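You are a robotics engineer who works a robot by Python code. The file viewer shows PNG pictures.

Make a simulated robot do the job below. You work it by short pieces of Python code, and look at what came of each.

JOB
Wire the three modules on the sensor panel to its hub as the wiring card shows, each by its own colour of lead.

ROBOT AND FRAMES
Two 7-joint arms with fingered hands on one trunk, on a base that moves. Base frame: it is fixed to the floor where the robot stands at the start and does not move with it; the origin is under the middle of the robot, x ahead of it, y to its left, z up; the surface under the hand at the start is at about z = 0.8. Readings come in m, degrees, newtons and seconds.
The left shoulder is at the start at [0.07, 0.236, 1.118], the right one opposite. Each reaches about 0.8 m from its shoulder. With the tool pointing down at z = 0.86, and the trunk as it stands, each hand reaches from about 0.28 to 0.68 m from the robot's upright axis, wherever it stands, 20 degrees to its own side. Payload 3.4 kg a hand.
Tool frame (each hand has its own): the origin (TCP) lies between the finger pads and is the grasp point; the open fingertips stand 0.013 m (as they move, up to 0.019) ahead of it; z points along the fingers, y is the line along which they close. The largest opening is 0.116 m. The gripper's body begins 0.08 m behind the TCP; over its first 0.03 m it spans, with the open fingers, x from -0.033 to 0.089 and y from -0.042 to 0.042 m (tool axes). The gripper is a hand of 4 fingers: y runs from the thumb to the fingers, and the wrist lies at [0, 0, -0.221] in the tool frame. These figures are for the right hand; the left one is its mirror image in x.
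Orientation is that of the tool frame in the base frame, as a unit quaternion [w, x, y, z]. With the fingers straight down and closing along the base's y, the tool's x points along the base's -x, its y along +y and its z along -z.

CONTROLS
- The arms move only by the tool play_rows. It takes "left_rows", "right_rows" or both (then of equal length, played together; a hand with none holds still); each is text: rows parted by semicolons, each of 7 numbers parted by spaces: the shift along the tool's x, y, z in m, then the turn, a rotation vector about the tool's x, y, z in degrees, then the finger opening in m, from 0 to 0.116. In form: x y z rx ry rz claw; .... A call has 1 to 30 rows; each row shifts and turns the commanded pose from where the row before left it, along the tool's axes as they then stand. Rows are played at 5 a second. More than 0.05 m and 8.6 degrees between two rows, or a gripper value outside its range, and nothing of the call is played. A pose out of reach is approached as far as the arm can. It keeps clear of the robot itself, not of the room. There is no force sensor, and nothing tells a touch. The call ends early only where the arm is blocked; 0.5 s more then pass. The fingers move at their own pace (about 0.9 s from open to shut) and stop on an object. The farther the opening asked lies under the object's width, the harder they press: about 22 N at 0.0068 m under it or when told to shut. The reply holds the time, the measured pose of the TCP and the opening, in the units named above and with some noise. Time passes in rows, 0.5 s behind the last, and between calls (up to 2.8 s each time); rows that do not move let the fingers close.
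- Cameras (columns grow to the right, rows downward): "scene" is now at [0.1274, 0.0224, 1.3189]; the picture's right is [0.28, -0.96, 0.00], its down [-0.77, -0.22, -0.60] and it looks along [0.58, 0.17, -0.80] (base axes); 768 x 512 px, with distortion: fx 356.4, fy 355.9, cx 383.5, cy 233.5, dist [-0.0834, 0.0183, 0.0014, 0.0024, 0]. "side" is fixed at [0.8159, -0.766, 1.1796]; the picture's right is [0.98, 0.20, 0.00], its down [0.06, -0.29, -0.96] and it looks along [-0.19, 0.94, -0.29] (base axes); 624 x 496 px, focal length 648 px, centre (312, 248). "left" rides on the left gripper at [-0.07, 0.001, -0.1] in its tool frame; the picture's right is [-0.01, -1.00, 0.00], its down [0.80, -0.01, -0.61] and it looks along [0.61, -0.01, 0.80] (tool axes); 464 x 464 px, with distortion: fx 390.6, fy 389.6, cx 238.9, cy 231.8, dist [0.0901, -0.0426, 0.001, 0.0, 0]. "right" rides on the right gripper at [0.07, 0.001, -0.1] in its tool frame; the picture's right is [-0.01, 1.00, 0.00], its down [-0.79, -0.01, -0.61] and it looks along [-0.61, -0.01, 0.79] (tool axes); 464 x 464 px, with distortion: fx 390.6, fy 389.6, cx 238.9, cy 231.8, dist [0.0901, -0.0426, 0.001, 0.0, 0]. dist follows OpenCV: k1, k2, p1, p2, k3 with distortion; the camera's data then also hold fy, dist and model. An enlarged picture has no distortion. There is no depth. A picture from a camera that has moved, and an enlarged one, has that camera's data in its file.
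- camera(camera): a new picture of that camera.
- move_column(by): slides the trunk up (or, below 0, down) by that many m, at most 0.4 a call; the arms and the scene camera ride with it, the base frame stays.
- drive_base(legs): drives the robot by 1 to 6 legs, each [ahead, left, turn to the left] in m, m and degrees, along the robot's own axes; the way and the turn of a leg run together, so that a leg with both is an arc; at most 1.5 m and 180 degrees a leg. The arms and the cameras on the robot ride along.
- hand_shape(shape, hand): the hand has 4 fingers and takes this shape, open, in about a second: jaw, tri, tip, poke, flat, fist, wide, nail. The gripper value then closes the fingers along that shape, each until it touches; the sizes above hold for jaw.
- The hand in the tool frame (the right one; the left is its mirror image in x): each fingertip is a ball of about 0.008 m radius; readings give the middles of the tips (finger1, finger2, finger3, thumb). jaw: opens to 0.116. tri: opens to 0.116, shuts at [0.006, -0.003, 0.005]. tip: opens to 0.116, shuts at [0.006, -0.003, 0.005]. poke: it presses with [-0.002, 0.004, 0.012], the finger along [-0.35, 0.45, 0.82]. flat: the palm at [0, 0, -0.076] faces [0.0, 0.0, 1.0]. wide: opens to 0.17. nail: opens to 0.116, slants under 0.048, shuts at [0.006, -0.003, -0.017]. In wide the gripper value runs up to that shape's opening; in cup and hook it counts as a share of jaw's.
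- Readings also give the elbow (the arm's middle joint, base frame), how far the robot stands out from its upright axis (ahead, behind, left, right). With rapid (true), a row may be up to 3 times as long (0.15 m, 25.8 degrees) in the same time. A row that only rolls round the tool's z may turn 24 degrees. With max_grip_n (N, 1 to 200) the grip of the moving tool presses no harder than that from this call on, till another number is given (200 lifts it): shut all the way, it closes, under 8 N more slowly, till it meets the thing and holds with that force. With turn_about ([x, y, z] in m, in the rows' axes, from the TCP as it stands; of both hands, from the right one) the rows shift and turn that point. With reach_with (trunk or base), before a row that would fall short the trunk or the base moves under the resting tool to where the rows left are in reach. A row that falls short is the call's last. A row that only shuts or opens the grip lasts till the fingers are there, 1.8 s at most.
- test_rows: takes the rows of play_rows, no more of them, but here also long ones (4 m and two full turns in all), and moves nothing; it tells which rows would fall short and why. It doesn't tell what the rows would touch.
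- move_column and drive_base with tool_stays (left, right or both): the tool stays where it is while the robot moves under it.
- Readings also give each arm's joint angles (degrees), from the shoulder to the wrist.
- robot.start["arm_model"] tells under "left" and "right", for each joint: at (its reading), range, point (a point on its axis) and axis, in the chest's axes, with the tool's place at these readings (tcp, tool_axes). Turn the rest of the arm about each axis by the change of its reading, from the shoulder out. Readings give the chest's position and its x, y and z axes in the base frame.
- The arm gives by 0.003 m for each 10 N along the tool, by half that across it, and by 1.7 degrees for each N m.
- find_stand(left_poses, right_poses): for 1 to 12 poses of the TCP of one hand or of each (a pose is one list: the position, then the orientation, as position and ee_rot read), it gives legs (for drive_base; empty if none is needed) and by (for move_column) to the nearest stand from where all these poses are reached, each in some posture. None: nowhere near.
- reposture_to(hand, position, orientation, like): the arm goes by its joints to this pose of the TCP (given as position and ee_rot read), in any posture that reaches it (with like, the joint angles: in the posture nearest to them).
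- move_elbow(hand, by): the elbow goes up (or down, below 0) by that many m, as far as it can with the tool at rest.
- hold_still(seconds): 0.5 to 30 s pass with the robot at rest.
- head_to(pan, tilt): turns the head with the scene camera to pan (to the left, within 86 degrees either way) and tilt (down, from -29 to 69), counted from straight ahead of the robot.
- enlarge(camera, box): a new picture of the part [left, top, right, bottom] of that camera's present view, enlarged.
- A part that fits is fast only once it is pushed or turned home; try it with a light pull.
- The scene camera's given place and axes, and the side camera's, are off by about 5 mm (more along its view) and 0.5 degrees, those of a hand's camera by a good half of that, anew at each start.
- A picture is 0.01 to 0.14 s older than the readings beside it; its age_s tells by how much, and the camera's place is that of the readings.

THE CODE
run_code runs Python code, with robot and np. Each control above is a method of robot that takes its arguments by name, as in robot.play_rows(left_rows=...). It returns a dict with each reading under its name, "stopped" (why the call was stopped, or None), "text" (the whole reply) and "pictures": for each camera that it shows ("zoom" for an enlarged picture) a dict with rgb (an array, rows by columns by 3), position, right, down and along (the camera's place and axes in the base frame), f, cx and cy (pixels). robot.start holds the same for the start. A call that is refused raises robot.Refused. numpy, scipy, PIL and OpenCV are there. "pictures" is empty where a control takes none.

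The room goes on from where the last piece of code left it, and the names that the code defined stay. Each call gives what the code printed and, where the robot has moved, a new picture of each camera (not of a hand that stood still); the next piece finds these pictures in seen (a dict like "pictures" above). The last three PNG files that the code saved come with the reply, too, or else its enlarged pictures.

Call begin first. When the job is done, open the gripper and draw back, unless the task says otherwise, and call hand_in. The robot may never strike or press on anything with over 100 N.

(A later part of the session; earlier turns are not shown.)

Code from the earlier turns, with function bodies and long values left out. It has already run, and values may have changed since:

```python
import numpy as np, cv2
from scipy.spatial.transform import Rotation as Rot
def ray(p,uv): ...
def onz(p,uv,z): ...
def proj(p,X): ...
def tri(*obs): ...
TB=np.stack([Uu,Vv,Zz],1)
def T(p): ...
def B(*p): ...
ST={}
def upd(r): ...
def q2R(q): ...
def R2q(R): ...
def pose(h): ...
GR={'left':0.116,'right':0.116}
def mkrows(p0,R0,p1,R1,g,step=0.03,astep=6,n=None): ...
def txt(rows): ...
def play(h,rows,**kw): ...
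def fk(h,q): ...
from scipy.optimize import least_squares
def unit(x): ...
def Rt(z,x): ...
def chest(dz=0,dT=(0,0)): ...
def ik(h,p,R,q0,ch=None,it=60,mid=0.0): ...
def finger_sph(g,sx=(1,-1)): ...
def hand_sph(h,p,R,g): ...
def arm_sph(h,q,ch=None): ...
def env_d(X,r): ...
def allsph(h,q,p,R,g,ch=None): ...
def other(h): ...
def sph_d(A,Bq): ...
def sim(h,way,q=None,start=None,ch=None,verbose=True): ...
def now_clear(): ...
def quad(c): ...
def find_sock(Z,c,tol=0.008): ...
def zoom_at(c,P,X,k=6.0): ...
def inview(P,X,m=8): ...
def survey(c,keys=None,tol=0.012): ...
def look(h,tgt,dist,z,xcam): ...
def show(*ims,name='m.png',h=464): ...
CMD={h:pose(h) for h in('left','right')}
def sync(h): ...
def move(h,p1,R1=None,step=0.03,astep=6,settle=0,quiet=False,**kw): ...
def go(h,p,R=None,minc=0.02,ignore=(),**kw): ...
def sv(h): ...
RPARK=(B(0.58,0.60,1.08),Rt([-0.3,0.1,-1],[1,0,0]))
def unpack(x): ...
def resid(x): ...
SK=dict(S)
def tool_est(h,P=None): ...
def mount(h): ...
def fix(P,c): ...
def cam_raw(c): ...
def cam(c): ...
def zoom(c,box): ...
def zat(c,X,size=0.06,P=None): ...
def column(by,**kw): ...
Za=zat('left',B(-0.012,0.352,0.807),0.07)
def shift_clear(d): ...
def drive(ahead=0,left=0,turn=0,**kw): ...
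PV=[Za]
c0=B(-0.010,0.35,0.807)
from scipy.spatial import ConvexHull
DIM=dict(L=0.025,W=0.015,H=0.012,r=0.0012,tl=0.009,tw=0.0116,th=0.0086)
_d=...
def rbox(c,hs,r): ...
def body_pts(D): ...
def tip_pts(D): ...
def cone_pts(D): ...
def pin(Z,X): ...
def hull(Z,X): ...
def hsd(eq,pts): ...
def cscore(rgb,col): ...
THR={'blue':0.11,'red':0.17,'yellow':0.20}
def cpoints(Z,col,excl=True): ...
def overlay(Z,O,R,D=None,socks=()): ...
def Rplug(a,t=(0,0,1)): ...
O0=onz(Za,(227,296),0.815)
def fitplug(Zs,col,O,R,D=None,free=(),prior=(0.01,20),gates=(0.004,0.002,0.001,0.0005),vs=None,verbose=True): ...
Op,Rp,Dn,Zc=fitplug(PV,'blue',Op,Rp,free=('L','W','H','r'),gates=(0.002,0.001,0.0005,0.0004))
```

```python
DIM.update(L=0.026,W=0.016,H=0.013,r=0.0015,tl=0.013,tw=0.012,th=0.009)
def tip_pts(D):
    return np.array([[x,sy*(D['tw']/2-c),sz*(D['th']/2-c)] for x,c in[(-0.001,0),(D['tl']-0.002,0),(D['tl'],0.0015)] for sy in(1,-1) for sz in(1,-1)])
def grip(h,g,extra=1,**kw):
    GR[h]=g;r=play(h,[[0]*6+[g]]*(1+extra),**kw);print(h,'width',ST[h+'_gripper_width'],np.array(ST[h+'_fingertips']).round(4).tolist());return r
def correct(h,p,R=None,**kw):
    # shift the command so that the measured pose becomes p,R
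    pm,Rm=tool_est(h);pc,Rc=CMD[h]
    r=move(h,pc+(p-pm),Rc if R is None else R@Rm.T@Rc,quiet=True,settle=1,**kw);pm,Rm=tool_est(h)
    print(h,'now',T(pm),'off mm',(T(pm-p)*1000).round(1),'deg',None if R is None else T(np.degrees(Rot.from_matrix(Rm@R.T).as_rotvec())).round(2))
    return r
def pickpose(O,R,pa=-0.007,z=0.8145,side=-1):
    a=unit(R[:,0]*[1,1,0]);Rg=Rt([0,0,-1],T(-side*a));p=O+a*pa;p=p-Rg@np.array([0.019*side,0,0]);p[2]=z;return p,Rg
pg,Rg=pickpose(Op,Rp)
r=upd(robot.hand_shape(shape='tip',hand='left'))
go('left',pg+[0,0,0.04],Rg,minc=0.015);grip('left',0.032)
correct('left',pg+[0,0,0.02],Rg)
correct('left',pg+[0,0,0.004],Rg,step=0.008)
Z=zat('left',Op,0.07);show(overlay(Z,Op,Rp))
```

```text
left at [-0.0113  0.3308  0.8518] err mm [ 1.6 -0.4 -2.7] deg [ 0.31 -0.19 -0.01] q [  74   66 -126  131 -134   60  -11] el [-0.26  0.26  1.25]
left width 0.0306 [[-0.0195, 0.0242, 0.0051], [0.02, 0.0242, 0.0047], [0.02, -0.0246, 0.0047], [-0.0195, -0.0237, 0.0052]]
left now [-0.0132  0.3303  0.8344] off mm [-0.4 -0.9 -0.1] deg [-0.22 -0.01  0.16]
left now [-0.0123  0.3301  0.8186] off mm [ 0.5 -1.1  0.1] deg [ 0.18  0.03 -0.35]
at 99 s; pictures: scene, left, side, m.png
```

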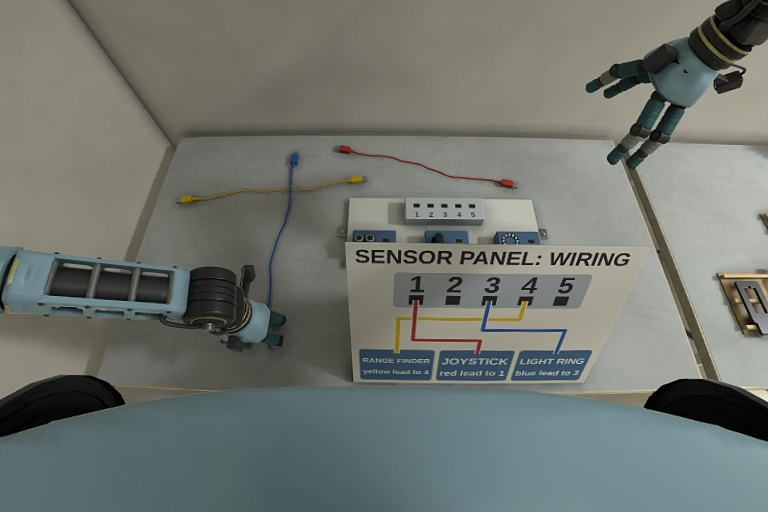

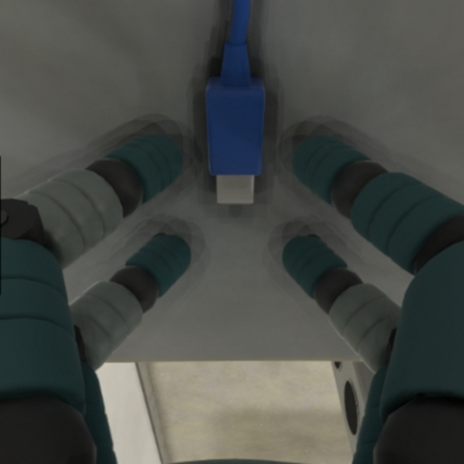

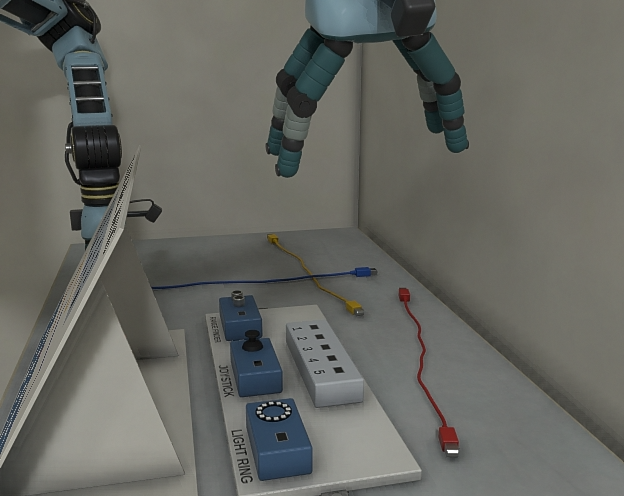

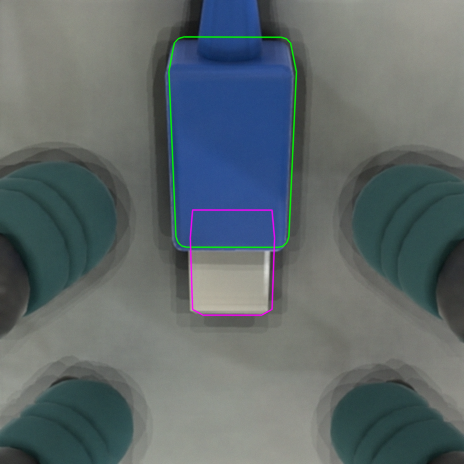

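```python
correct('left',pg,step=0.004)
grip('left',0.017,extra=0,max_grip_n=15)
grip('left',0.008,extra=3)
Z0=zat('left',Op,0.07)
move('left',CMD['left'][0]+[0,0,0.04],step=0.008,settle=1);print(ST['left_gripper_width'])
Z=zat('left',Op+[0,0,0.04],0.07)
Zr=zat('right',Op+[0,0,0.04],0.12) if inview(cam('right'),Op+[0,0,0.04]) else Z
Zs=zat('scene',Op+[0,0,0.04],0.12)
show(overlay(Z0,Op,Rp),overlay(Z,Op+[0,0,0.04],Rp),Zr,Zs)
```

```text
left now [-0.0141  0.3312  0.8143] off mm [-1.3 -0.  -0.2] deg None
left width 0.0186 [[-0.0195, 0.016, 0.004], [0.0191, 0.016, 0.0038], [0.0194, -0.016, 0.0042], [-0.0185, -0.0143, 0.0039]]
left width 0.0132 [[-0.0189, 0.0137, 0.0039], [0.0188, 0.0051, 0.0005], [0.0188, -0.0056, 0.0003], [-0.0191, -0.0138, 0.0037]]
left at [-0.0123  0.3317  0.8553] err mm [ 2.1 -1.5 -0.4] deg [ 0.39 -0.1  -0.11] q [  73   66 -124  131 -134   60  -12] el [-0.26  0.26  1.24]
0.0132
at 104 s; pictures: scene, left, side
```

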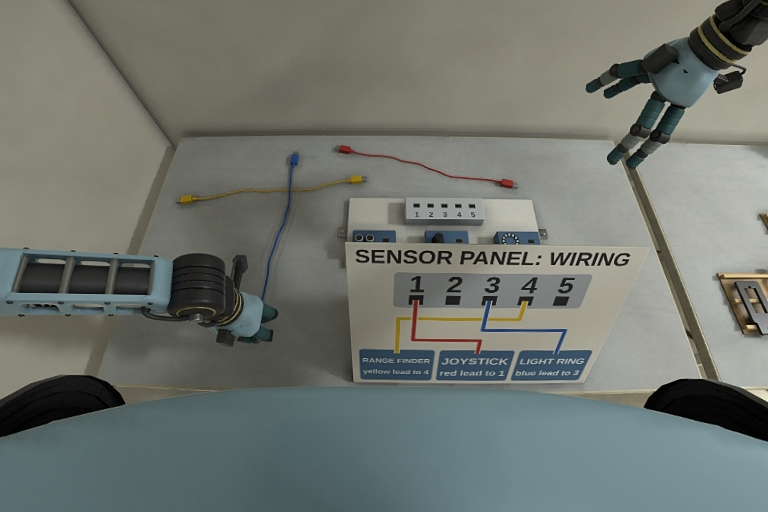

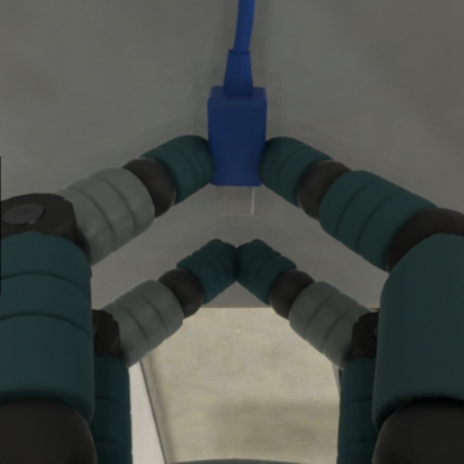

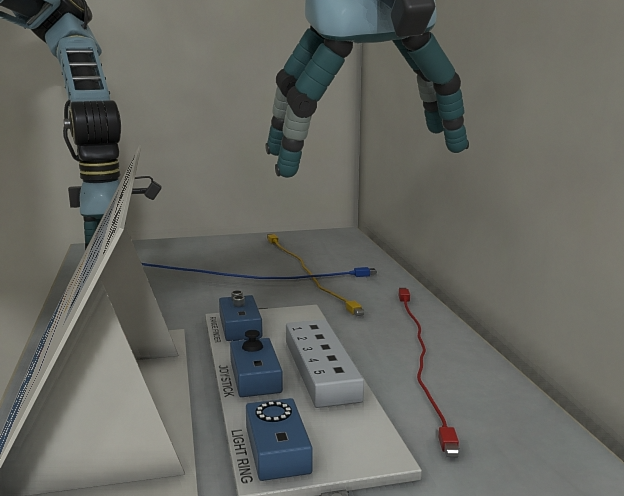

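View /workdir/runs/start0/m.png

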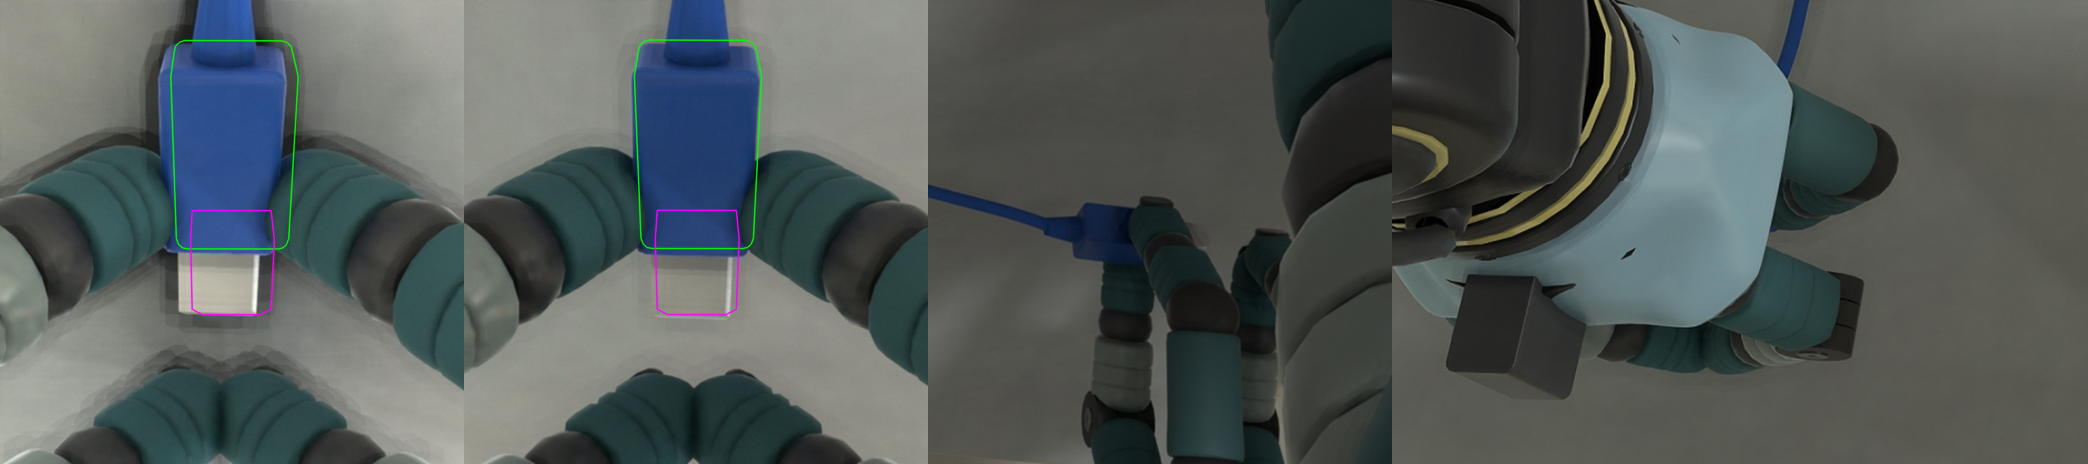

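```python
def inhand(h,col,Ot,Rh,size=0.06,**kw):
    P=cam(h);p,R=P['tool'];Z=zat(h,p+R@(Ot-Rh[:,0]*0.008),size,P)
    o,r,_,Zc=fitplug([Z],col,p+R@Ot,R@Rh,**kw)
    return R.T@(o-p),R.T@r,overlay(Zc[0],o,r)
OA,RA,im=inhand('left','blue',Rg.T@(Op-pg),Rg.T@Rp,prior=(0.003,10))
print(OA,Rg.T@(Op-pg));print(RA);show(im,name='ih1.png')
```

```text
fit n [200] rms mm 0.093 {} shifts mm [[0.0, -0.0]]
[-0.011   0.0007  0.0079] [-0.012   0.      0.0082]
[[ 0.9989  0.009  -0.0464]
 [ 0.0098 -0.9998  0.0158]
 [-0.0462 -0.0163 -0.9988]]
at 104 s; pictures: ih1.png
```

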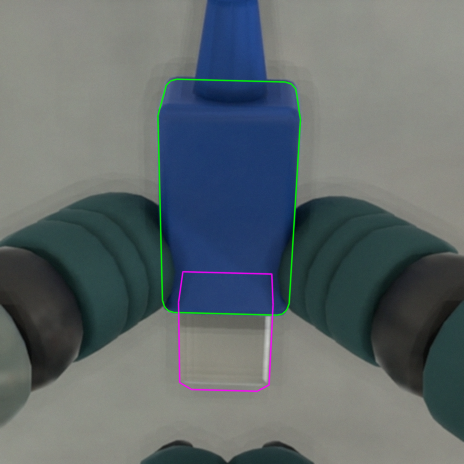

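```python
go('left',B(-0.013,0.40,0.97),step=0.015,settle=2,minc=0.015)
OA2,RA2,im=inhand('left','blue',OA,RA,prior=(0.003,10));print(OA2,np.degrees(Rot.from_matrix(RA2@RA.T).as_rotvec()))
Z=zoom('side',[100,100,400,340])
```

```text
left at [-0.0108  0.3988  0.9701] err mm [ 2.2 -1.2  0.1] deg [ 0.28 -0.07 -0.11] q [  90   70 -114  134 -107   73  -25] el [-0.27  0.26  1.29]
fit n [200] rms mm 0.097 {} shifts mm [[-0.0, -0.0]]
[-0.011   0.0004  0.0078] [ 0.8114 -0.2053 -0.277 ]
at 106 s; pictures: scene, left, side, 337_zoom.png, 338_zoom.png
```

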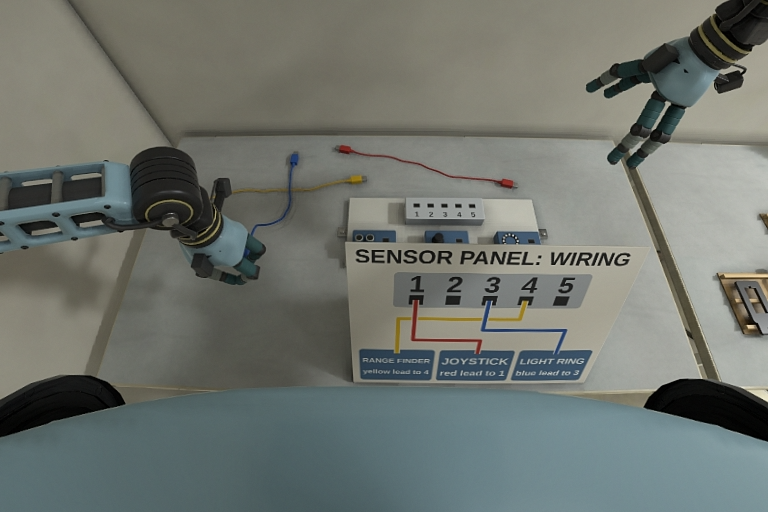

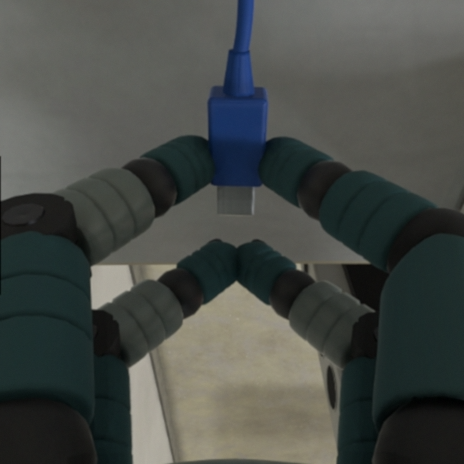

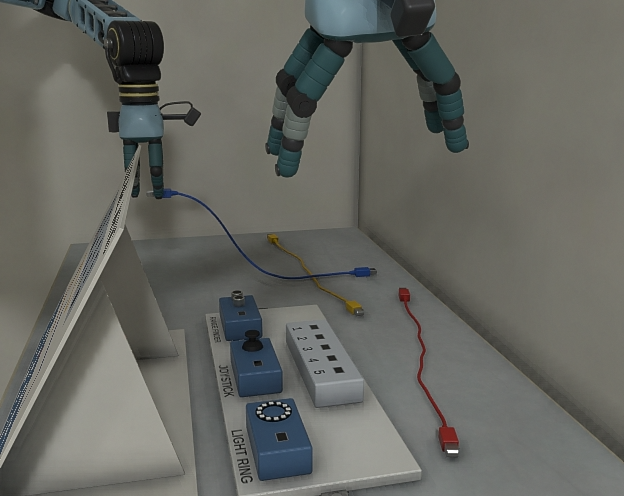

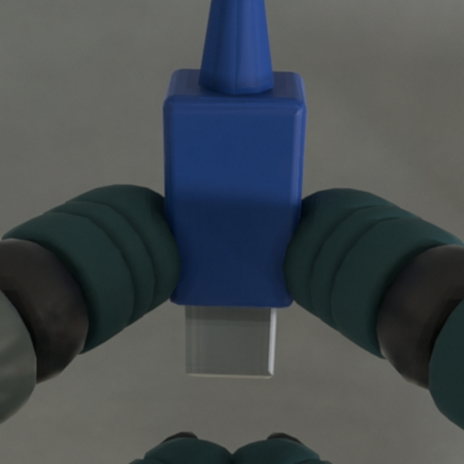

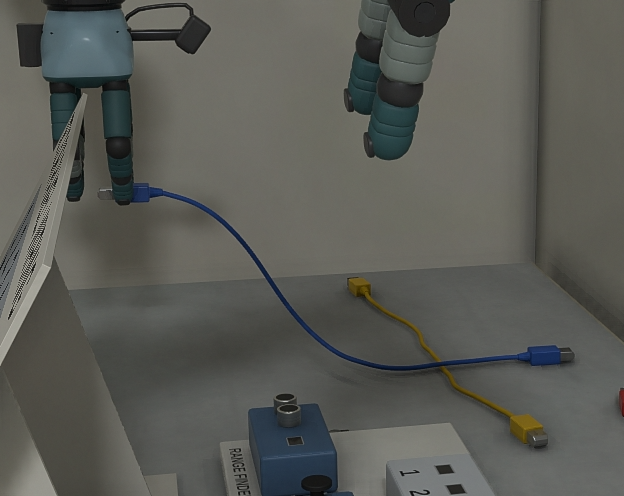

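```python
drive(0,-0.10,tool_stays='left')
now_clear()
go('left',B(-0.013,0.46,1.08),step=0.02)
column(0.11)
go('left',B(-0.03,0.47,1.235),step=0.015,settle=4)
now_clear()
Z=zoom('side',[100,0,450,340])
```

```text
base None [0.3212 0.0719 1.2978] [0.1926, -0.2642, 24.7]
left {'back': 0.364, 'lwall': 0.131, 'card': 0.113, 'table': 0.156, 'panel': 0.183}
right {'back': 0.204, 'lwall': 0.876, 'card': 0.119, 'table': 0.294, 'panel': 0.281}
between 0.352
left at [-0.0123  0.4591  1.0818] err mm [ 0.7 -0.9  1.8] deg [0.   0.   0.14] q [ 99  82 -99 122 -89  90 -52] el [-0.18  0.2   1.31]
col None [0.3208 0.0719 1.4074]
left at [-0.0315  0.4675  1.2335] err mm [-1.5 -2.5 -1.5] deg [0. 0. 0.] q [104  82 -96 118 -85  96 -56] el [-0.18  0.2   1.42]
left {'back': 0.296, 'lwall': 0.137, 'card': 0.235, 'table': 0.42, 'panel': 0.406}
right {'back': 0.203, 'lwall': 0.876, 'card': 0.19, 'table': 0.404, 'panel': 0.386}
between 0.352
at 115 s; pictures: scene, right, left, side, 344_zoom.png
```

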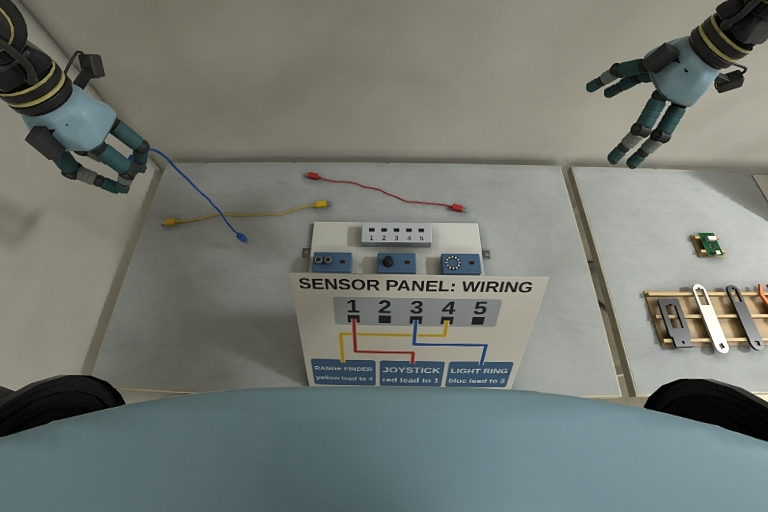

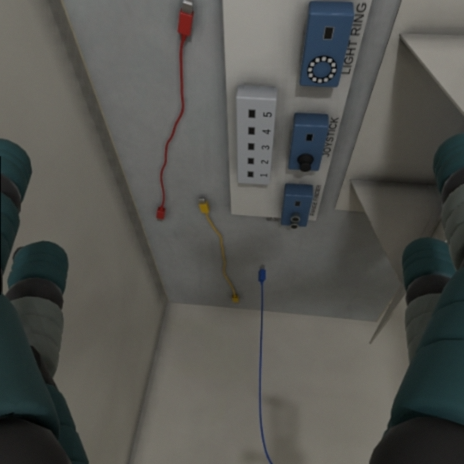

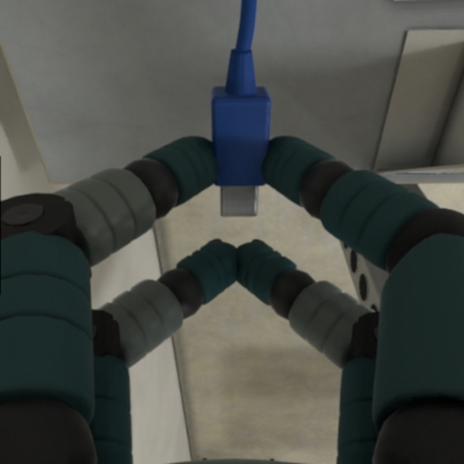

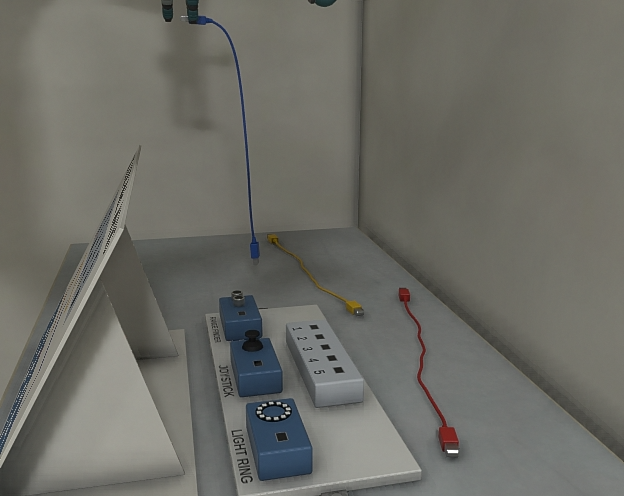

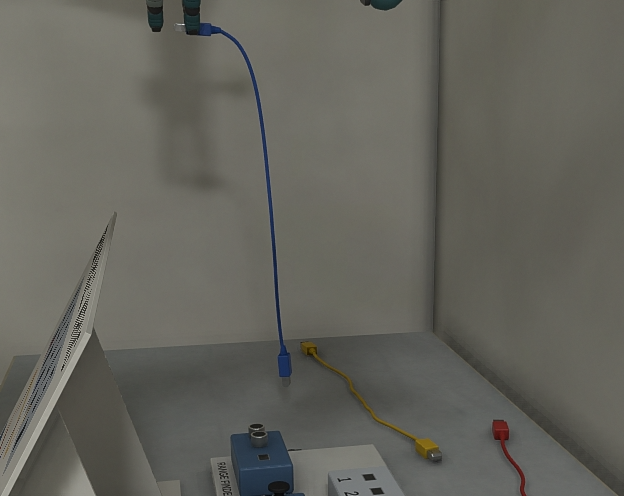

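```python
e=np.array([0.91,-0.41,0]);Rl=Rt([0,0,-1],e)
way=[(B(-0.03,0.47,1.26),CMD['left'][1]),(B(-0.19,0.425,1.26),Rl),(B(-0.12,0.392,1.20),Rl),(B(-0.02,0.347,1.03),Rl),(B(0.05,0.315,0.86),Rl),(B(0.055,0.313,0.825),Rl)]
q,err,b=sim('left',way)
assert min(b['lwall'],b['card'])>0.03 and err<0.01
for w in way[:2]: go('left',*w,step=0.012,astep=4)
upd(robot.hold_still(seconds=2));now_clear();a=cam('scene')
for w in way[2:]: go('left',*w,step=0.015,minc=0.008)
now_clear();show(a)
```

```text
sim left err 0.0000 q [  58.   52. -131.  103. -144.   39.   62.] {'back': 0.293, 'lwall': 0.1, 'card': 0.057, 'table': 0.012, 'panel': 0.142, 'other': 0.352}
left at [-0.0307  0.4697  1.2601] err mm [-0.7 -0.3  0.1] deg [ 0.11 -0.03 -0.  ] q [106  81 -94 116 -83 100 -55] el [-0.18  0.2   1.43]
left at [-0.1905  0.4243  1.2593] err mm [-0.5 -0.7 -0.7] deg [ 0.3  -0.13 -0.47] q [103  98 -89 104 -88 104 -19] el [-0.19  0.13  1.41]
left {'back': 0.376, 'lwall': 0.099, 'card': 0.368, 'table': 0.446, 'panel': 0.505}
right {'back': 0.203, 'lwall': 0.875, 'card': 0.19, 'table': 0.404, 'panel': 0.386}
between 0.352
left at [-0.1199  0.3915  1.1988] err mm [ 0.1 -0.5 -1.2] deg [ 0.36  0.01 -0.31] q [ 105  106 -100  124  -91   95   -7] el [-0.19  0.09  1.39]
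left at [-0.0198  0.3444  1.029 ] err mm [ 0.2 -2.6 -1. ] deg [ 0.21  0.08 -0.31] q [  84   96 -120  134 -117   64   20] el [-0.19  0.13  1.39]
left at [0.0494 0.3149 0.859 ] err mm [-0.6 -0.1 -1. ] deg [ 0.21  0.08 -0.47] q [  55   61 -121  111 -143   46   54] el [-0.14  0.25  1.31]
left at [0.0537 0.3133 0.8247] err mm [-1.3  0.3 -0.3] deg [ 0.21  0.08 -0.47] q [  51   55 -122  104 -145   42   57] el [-0.13  0.26  1.29]
left {'back': 0.487, 'lwall': 0.194, 'card': 0.058, 'table': 0.012, 'panel': 0.143}
right {'back': 0.203, 'lwall': 0.878, 'card': 0.19, 'table': 0.404, 'panel': 0.387}
between 0.352
at 137 s; pictures: scene, left, side, m.png
```

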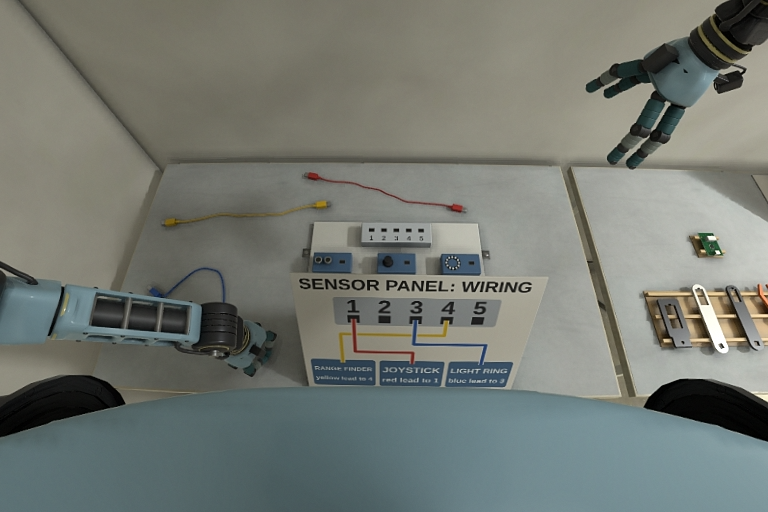

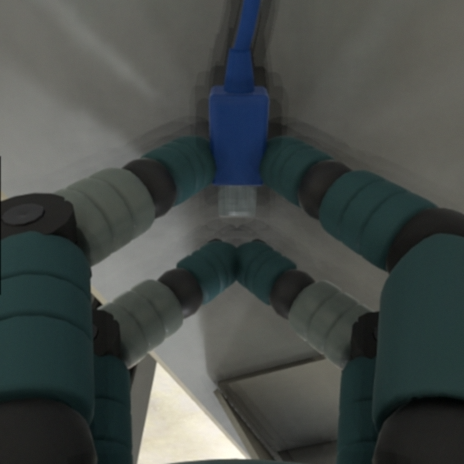

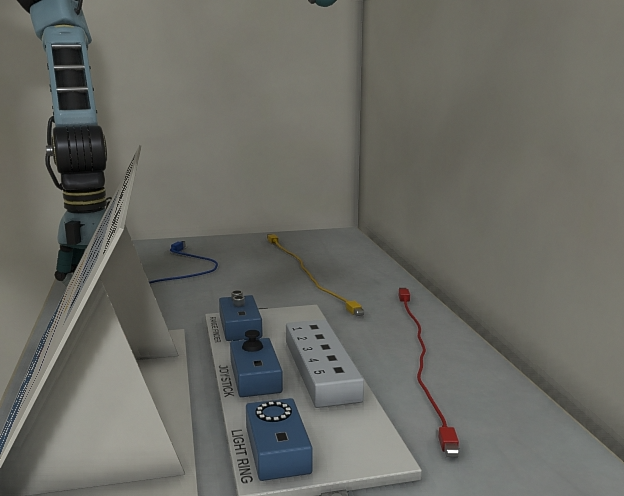

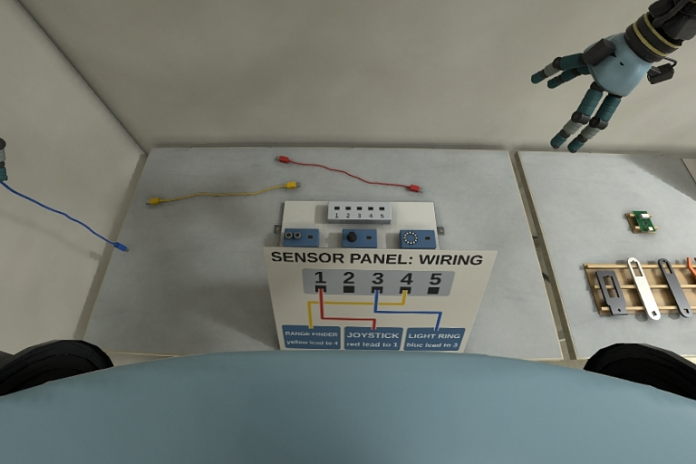

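```python
move('left',CMD['left'][0]-[0,0,0.009],step=0.004)
grip('left',0.034,extra=2)
move('left',CMD['left'][0]+[0,0,0.05],step=0.015)
go('left',B(0.03,0.45,1.08),Rt([0,0,-1],[1,0,0]))
go('left',B(0.08,0.52,1.08))
drive(0.10)
column(-0.11)
go('right',B(0.62,0.60,1.10))
now_clear()
Zy=zat('scene',B(0.14,0.69,0.807),0.12)
```

```text
left at [0.0528 0.3129 0.816 ] err mm [-2.2 -0.1  0. ] deg [ 0.21  0.08 -0.31] q [  50   54 -122  101 -145   41   57] el [-0.12  0.27  1.28]
left width 0.0347 [[-0.0193, 0.0256, 0.004], [0.0186, 0.0254, 0.0049], [0.0193, -0.0249, 0.0043], [-0.0197, -0.025, 0.0045]]
left at [0.056  0.3129 0.8663] err mm [ 1.  -0.1  0.3] deg [ 0.43  0.16 -0.31] q [  55   62 -121  114 -144   47   55] el [-0.15  0.25  1.31]
left at [0.0277 0.4476 1.08  ] err mm [-2.3 -2.4  0. ] deg [ 0.16 -0.03 -0.41] q [  83   75 -103  122 -103   74   49] el [-0.17  0.23  1.39]
left at [0.0801 0.5198 1.0815] err mm [ 0.1 -0.2  1.5] deg [ 0.19  0.12 -0.41] q [  85   56 -102  106  -98   74   51] el [-0.13  0.31  1.39]
base None [0.3202 0.1692 1.4108] [0.2822, -0.2182, 24.7]
col None [0.3201 0.1718 1.3015]
right at [0.619  0.6009 1.0983] err mm [-1.   0.9 -1.7] deg [ 0.06 -0.09 -0.01] q [ 85  82 -83 115 -79  78  31] el [0.82 0.3  1.3 ]
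left {'back': 0.183, 'lwall': 0.189, 'card': 0.171, 'table': 0.158, 'panel': 0.12}
right {'back': 0.182, 'lwall': 0.875, 'card': 0.123, 'table': 0.273, 'panel': 0.249}
between 0.352
at 150 s; pictures: scene, right, left, side, 364_zoom.png
```

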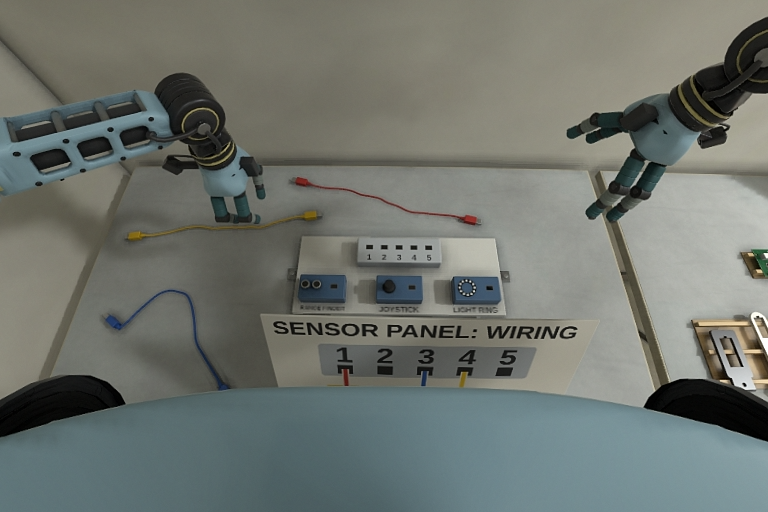

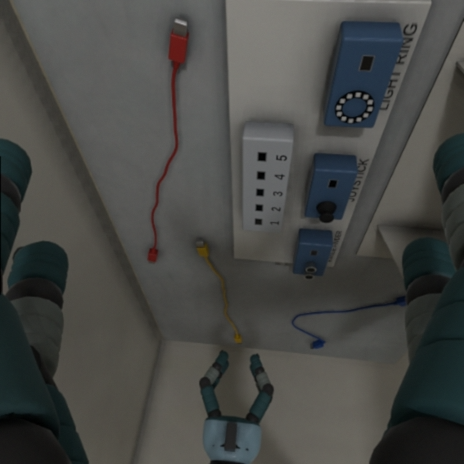

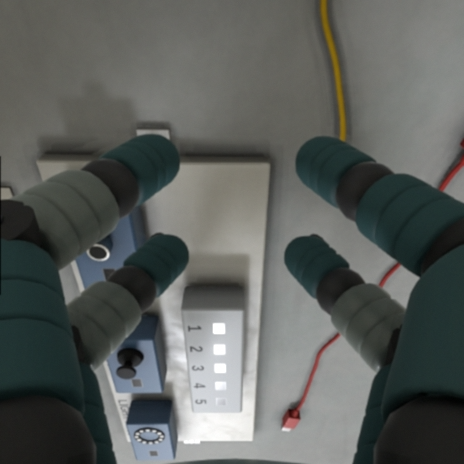

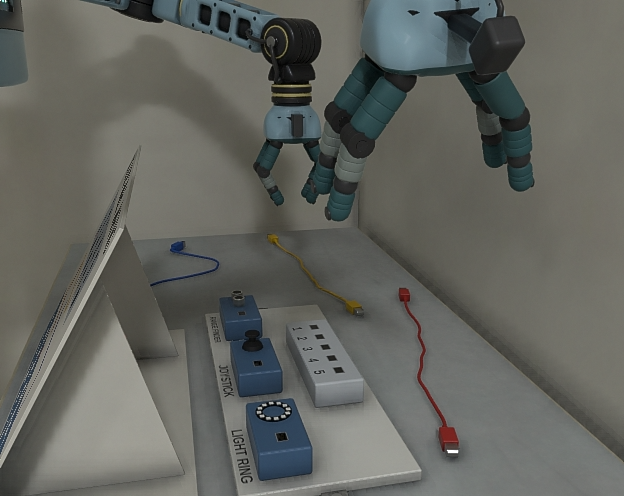

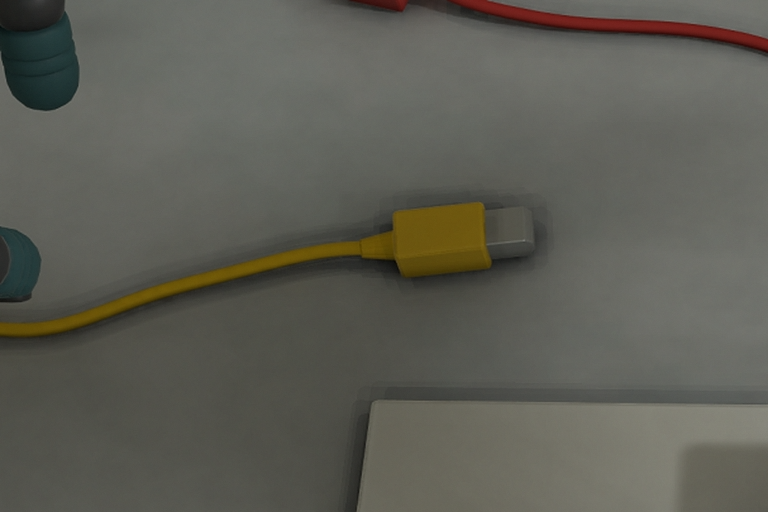

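```python
def flat(O,R):
    O=O.copy();O[2]=0.8065;return O,Rplug(T(R[:,0])*[1,1,0])
def guessplug(Z,front,rear,z=0.813):
    f=onz(Z,front,z);b=onz(Z,rear,z);return flat(f,Rplug(T(f-b)))
Op,Rp=guessplug(Zy,(485,229),(394,238))
Zs=zat('side',Op,0.08)
Op,Rp,_,Zc=fitplug([Zy,Zs],'yellow',Op,Rp,vs=[0.0015,0.001]);print(T(Op),T(Rp[:,0]),T(Rp[:,2]))
im0=[overlay(z,Op,Rp) for z in Zc]
def hover(col,O,R,side=-1,h=0.035):
    pg,Rg=pickpose(O,R,side=side)
    go('left',pg+[0,0,h],Rg,minc=0.012,settle=2,ignore=('panel',))
    Z=zat('left',O-R[:,0]*0.008,0.07);o,r,_,Zc=fitplug([Z],col,O,R,prior=(0.003,8));print('plug',T(o),'a',T(r[:,0]),'t',T(r[:,2]))
    d=o-Z['position'];o2=Z['position']+d*(0.8065-Z['position'][2])/d[2]
    return flat(o2,r),overlay(Z,o,r)
(Op,Rp),im=hover('yellow',*flat(Op,Rp));show(*im0,im)
def hand_poses(O,a,OA,RA,phi=35,pb=-0.019,lift=0):
    a=unit([a[0],a[1],lift]);t=unit([-a[1],a[0],0]);Rpl=Rplug(a,t);O=B(O)
    Ra=Rpl@RA.T;pa=O-Ra@OA
    return (O,Rpl),(pa,Ra),Bpose(O,Rpl,phi,pb)
def Bpose(O,Rpl,phi=35,pb=-0.019):
    a=Rpl[:,0];n=Rpl[:,1]*np.sign(Rpl[2,1]);c,s=np.cos(np.radians(phi)),np.sin(np.radians(phi))
    z=a*c-n*s;x=a*s+n*c;Rb=np.stack([x,np.cross(z,x),z],1)
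    return O+a*pb-Rb@np.array([0.019,0,0.004]),Rb
pl,wa,wb=hand_poses((0.12,0.66,1.02),(-0.5,0.87),OA,RA)
sim('left',[(B(0.12,0.66,0.95),CMD['left'][1]),wa]);sim('right',[(B(0.45,0.6,1.12),Rt([-1,0.3,-1],[0,1,0.3])),wb])
```

```text
fit n [107, 103] rms mm 0.084 {} shifts mm [[-1.1, -0.1], [-0.0, 0.0]]
[0.1653 0.6986 0.8067] [0.9912 0.1321 0.0109] [-0.01   -0.0075  0.9999]
left at [0.1751 0.7001 0.849 ] err mm [-2.1 -0.1 -0.5] deg [0.25 0.04 0.01] q [  70   22 -101   62  -99   64   52] el [0.01 0.48 1.21]
fit n [274] rms mm 0.087 {} shifts mm [[0.0, -0.0]]
plug [0.1652 0.6984 0.8076] a [0.9899 0.1415 0.0023] t [-0.0016 -0.0054  1.    ]
sim left err 0.0000 q [ 31.  63. -65.  83.   8.  52.  48.] {'back': 0.106, 'lwall': 0.17, 'card': 0.152, 'table': 0.053, 'panel': 0.028, 'other': 0.352}
sim right err 0.0001 q [  77.   -3. -109.   93. -164.   65.    4.] {'back': 0.173, 'lwall': 0.442, 'card': 0.051, 'table': 0.18, 'panel': 0.14, 'other': -0.028}
at 152 s; pictures: scene, left, side, m.png
```

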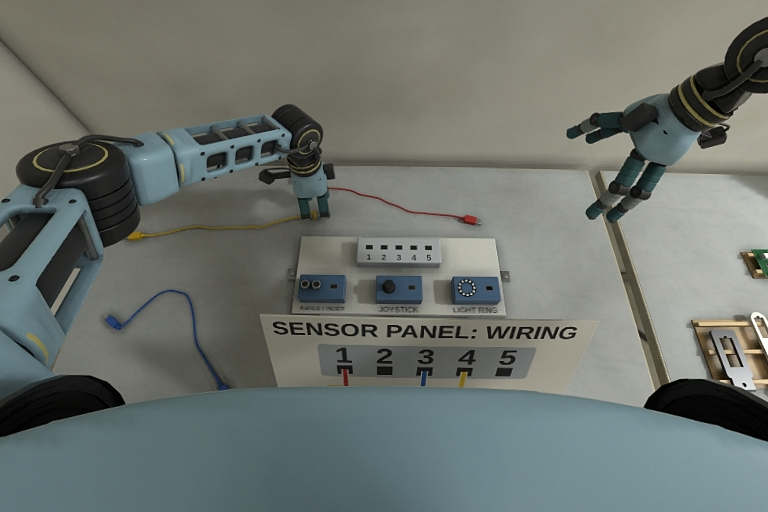

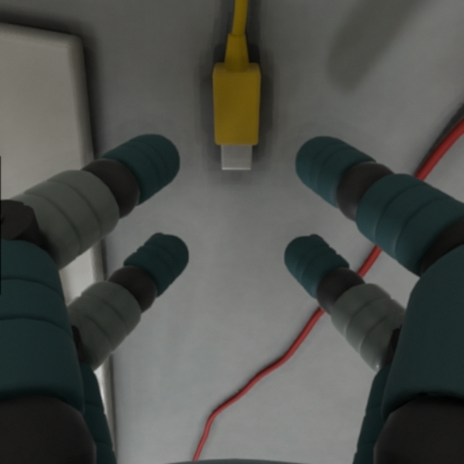

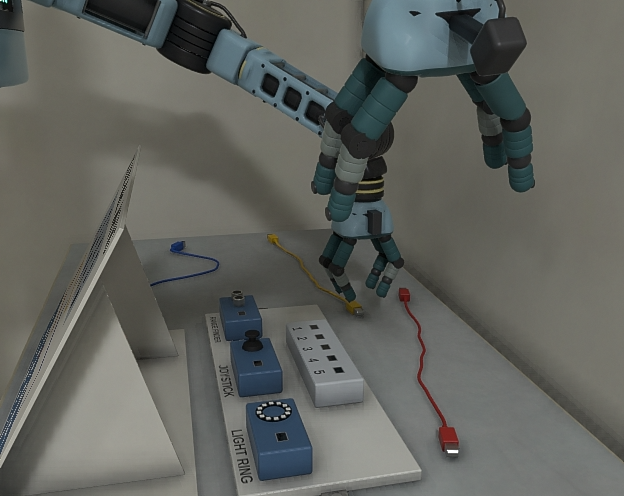

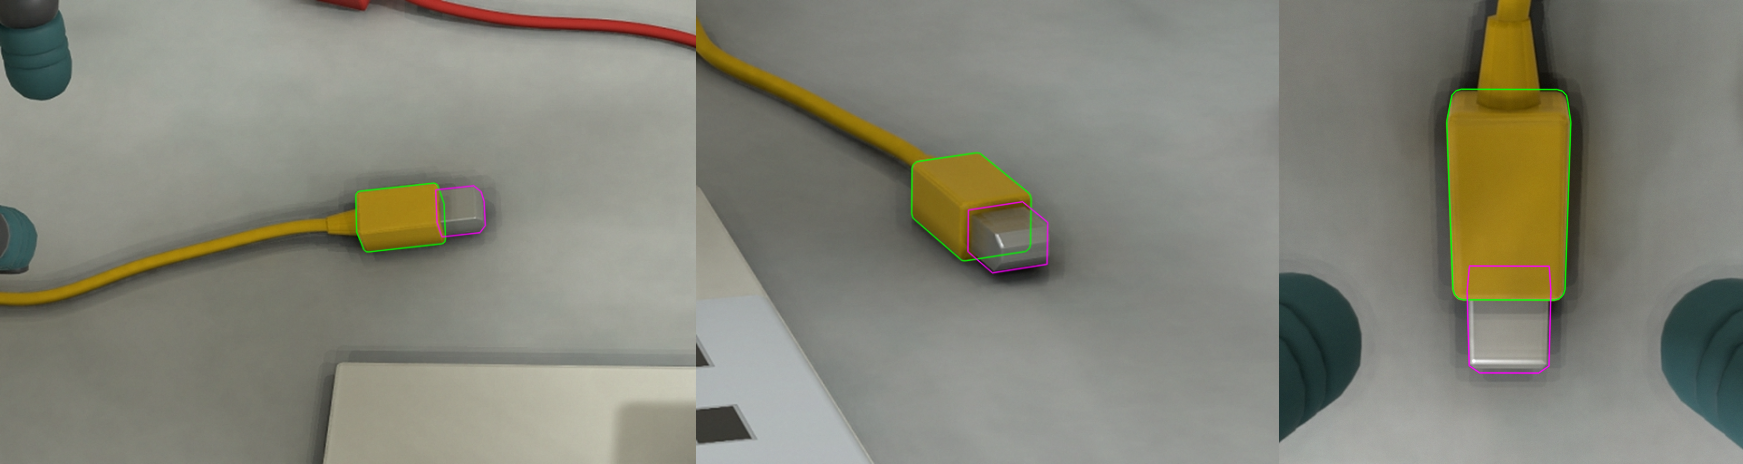

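```python
def pick(col,O,R,side=-1,lift=0.05):
    pg,Rg=pickpose(O,R,side=side)
    if abs(GR['left']-0.032)>0.004: grip('left',0.032)
    correct('left',pg+[0,0,0.016],Rg,step=0.01)
    correct('left',pg+[0,0,0.004],step=0.006)
    pc=CMD['left'][0];pm,_=tool_est('left');move('left',pc+[0,0,pg[2]-pm[2]],step=0.004,quiet=True)
    grip('left',0.017,extra=0,max_grip_n=15);grip('left',0.008,extra=3)
    move('left',CMD['left'][0]+[0,0,lift],step=0.008,settle=1)
    return inhand('left',col,Rg.T@(O-pg),Rg.T@R,prior=(0.003,10))
OA,RA,im=pick('yellow',Op,Rp);print(OA,RA[:,0],RA[:,2],ST['left_gripper_width']);show(im)
for O in [(0.12,0.64,1.0),(0.18,0.65,1.03)]:
  for a in [(0,1),(-0.5,0.87),(-0.77,0.64)]:
    for lift in (-0.3,-0.7):
        pl,wa,wb=hand_poses(O,a,OA,RA,lift=lift)
        qa,ea,ba=sim('left',[(B(0.12,0.66,0.95),CMD['left'][1]),wa],verbose=False);qb,eb,bb=sim('right',[(B(0.45,0.6,1.12),Rt([-0.5,0.1,-1],[0.5,1,0.])),wb],verbose=False)
        A1=allsph('left',qa,*wa,0.013);B1=allsph('right',qb,*wb,0.024)
        print(O,a,lift,qa.round(0),round(ea,3),qb.round(0),round(eb,3),'card',round(ba['card'],3),round(bb['card'],3),'wall',round(ba['lwall'],3),'between',round(sph_d(A1,B1),4))
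```

```text
left now [0.1795 0.701  0.8326] off mm [2.  0.8 2.1] deg [-0.4   0.07  0.02]
left now [0.1781 0.7001 0.8173] off mm [ 0.5 -0.1 -1.2] deg None
left width 0.0166 [[-0.0194, 0.0165, 0.0039], [0.0189, 0.0158, 0.0045], [0.0191, -0.0153, 0.0049], [-0.018, -0.0172, 0.0042]]
left width 0.0135 [[-0.0195, 0.0132, 0.0031], [0.0191, 0.0051, 0.0003], [0.0193, -0.0053, 0.0013], [-0.0192, -0.0123, 0.0027]]
left at [0.1761 0.6995 0.8664] err mm [-2.   0.1  1.6] deg [-0.23  0.13  0.01] q [  71   23 -100   65  -99   67   53] el [0.   0.48 1.22]
fit n [194] rms mm 0.075 {} shifts mm [[0.0, -0.0]]
[-0.0108  0.0001  0.0083] [ 0.9989  0.0025 -0.0464] [-0.0464  0.0151 -0.9988] 0.0135
(0.12, 0.64, 1.0) (0, 1) -0.3 [ 46.  40. -69.  40. -16.  95.  76.] 0.0 [  66.  -23.  -95.   68. -150.   89.    5.] 0.0 card 0.16 0.076 wall 0.224 between 0.0068
(0.12, 0.64, 1.0) (0, 1) -0.7 [ 52.  20.  -6.   2. -83. 115.  89.] 0.011 [  73.  -23.  -90.   60. -127.   85.   -5.] 0.003 card 0.125 0.12 wall 0.222 between 0.0068
(0.12, 0.64, 1.0) (-0.5, 0.87) -0.3 [ 27.  63. -66.  82.  11.  54.  58.] 0.0 [  81.   -6. -107.   89. -138.   64.   -7.] 0.0 card 0.152 0.086 wall 0.17 between 0.0068
(0.12, 0.64, 1.0) (-0.5, 0.87) -0.7 [ 26.  63. -66.  82.  13.  54.  75.] 0.0 [  84.  -12. -100.   73. -111.   69.  -28.] 0.0 card 0.156 0.12 wall 0.171 between 0.0068
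(0.12, 0.64, 1.0) (-0.77, 0.64) -0.3 [  8.  67. -53. 100.  41.  38.  27.] 0.0 [  79.    4. -103.   92. -133.   50.  -34.] 0.0 card 0.113 0.115 wall 0.158 between 0.0068
(0.12, 0.64, 1.0) (-0.77, 0.64) -0.7 [  8.  66. -55.  99.  42.  39.  43.] 0.0 [  83.   -6.  -98.   76. -107.   64.  -54.] 0.0 card 0.115 0.12 wall 0.161 between 0.0068
(0.18, 0.65, 1.03) (0, 1) -0.3 [ 46.  43. -70.  57. -15.  81.  81.] 0.0 [  87.  -12. -106.   87. -130.   84.   17.] 0.0 card 0.161 0.097 wall 0.237 between 0.0068
(0.18, 0.65, 1.03) (0, 1) -0.7 [ 45.  43. -68.  57. -15.  81.  98.] 0.0 [  89.  -10.  -99.   77. -109.   81.    2.] 0.0 card 0.155 0.12 wall 0.237 between 0.0068
(0.18, 0.65, 1.03) (-0.5, 0.87) -0.3 [ 27.  61. -62.  93.   9.  42.  60.] 0.0 [  84.    7. -104.  103. -137.   67.  -10.] 0.0 card 0.124 0.111 wall 0.175 between 0.0068
(0.18, 0.65, 1.03) (-0.5, 0.87) -0.7 [ 27.  61. -63.  92.  11.  42.  76.] 0.0 [  88.    1.  -98.   88. -110.   72.  -28.] 0.0 card 0.13 0.12 wall 0.176 between 0.0068
(0.18, 0.65, 1.03) (-0.77, 0.64) -0.3 [ -1.  58. -38. 108.  33.  22.  27.] 0.0 [  81.   17. -100.  104. -130.   52.  -39.] 0.0 card 0.096 0.12 wall 0.164 between 0.0068
(0.18, 0.65, 1.03) (-0.77, 0.64) -0.7 [  1.  58. -41. 108.  38.  24.  40.] 0.0 [  86.    7.  -96.   89. -106.   67.  -55.] 0.0 card 0.1 0.12 wall 0.168 between 0.0068
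at 159 s; pictures: scene, left, side, m.png
```

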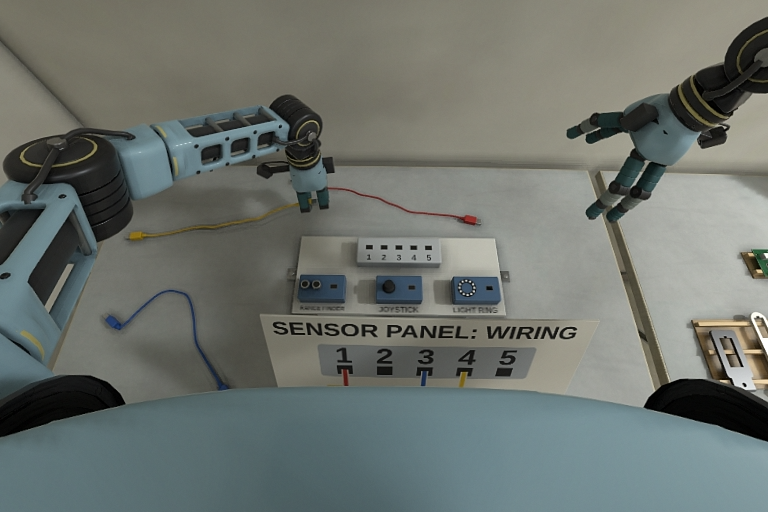

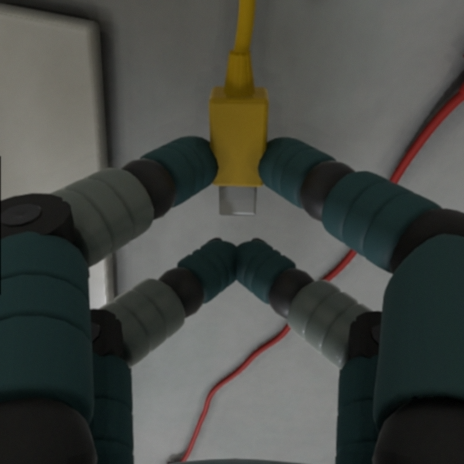

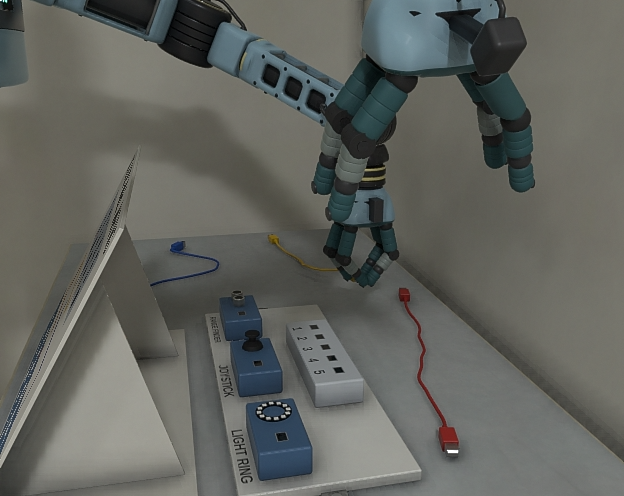

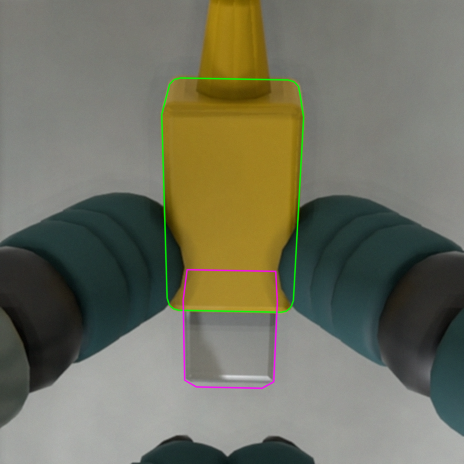

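```python
HO=dict(O=(0.17,0.66,1.02),a=(-0.5,0.87),lift=-0.5)
pl,wa,wb=hand_poses(HO['O'],HO['a'],OA,RA,lift=HO['lift'])
go('left',B(0.13,0.68,0.97),step=0.015)
go('left',*wa,step=0.015,astep=5,settle=2)
now_clear()
```

```text
left at [0.1287 0.6799 0.9695] err mm [-1.3 -0.1 -0.5] deg [-0.23  0.13  0.01] q [  84   40 -100   88  -94   76   56] el [-0.07  0.46  1.27]
left at [0.1569 0.6651 1.0155] err mm [-1.5  0.4  0.7] deg [ 0.3  -0.38 -0.04] q [ 27  60 -62  89   8  45  70] el [-0.14  0.32  1.16]
left {'back': 0.163, 'lwall': 0.178, 'card': 0.141, 'table': 0.156, 'panel': 0.115}
right {'back': 0.182, 'lwall': 0.875, 'card': 0.123, 'table': 0.273, 'panel': 0.249}
between 0.352
at 170 s; pictures: scene, left, side
```

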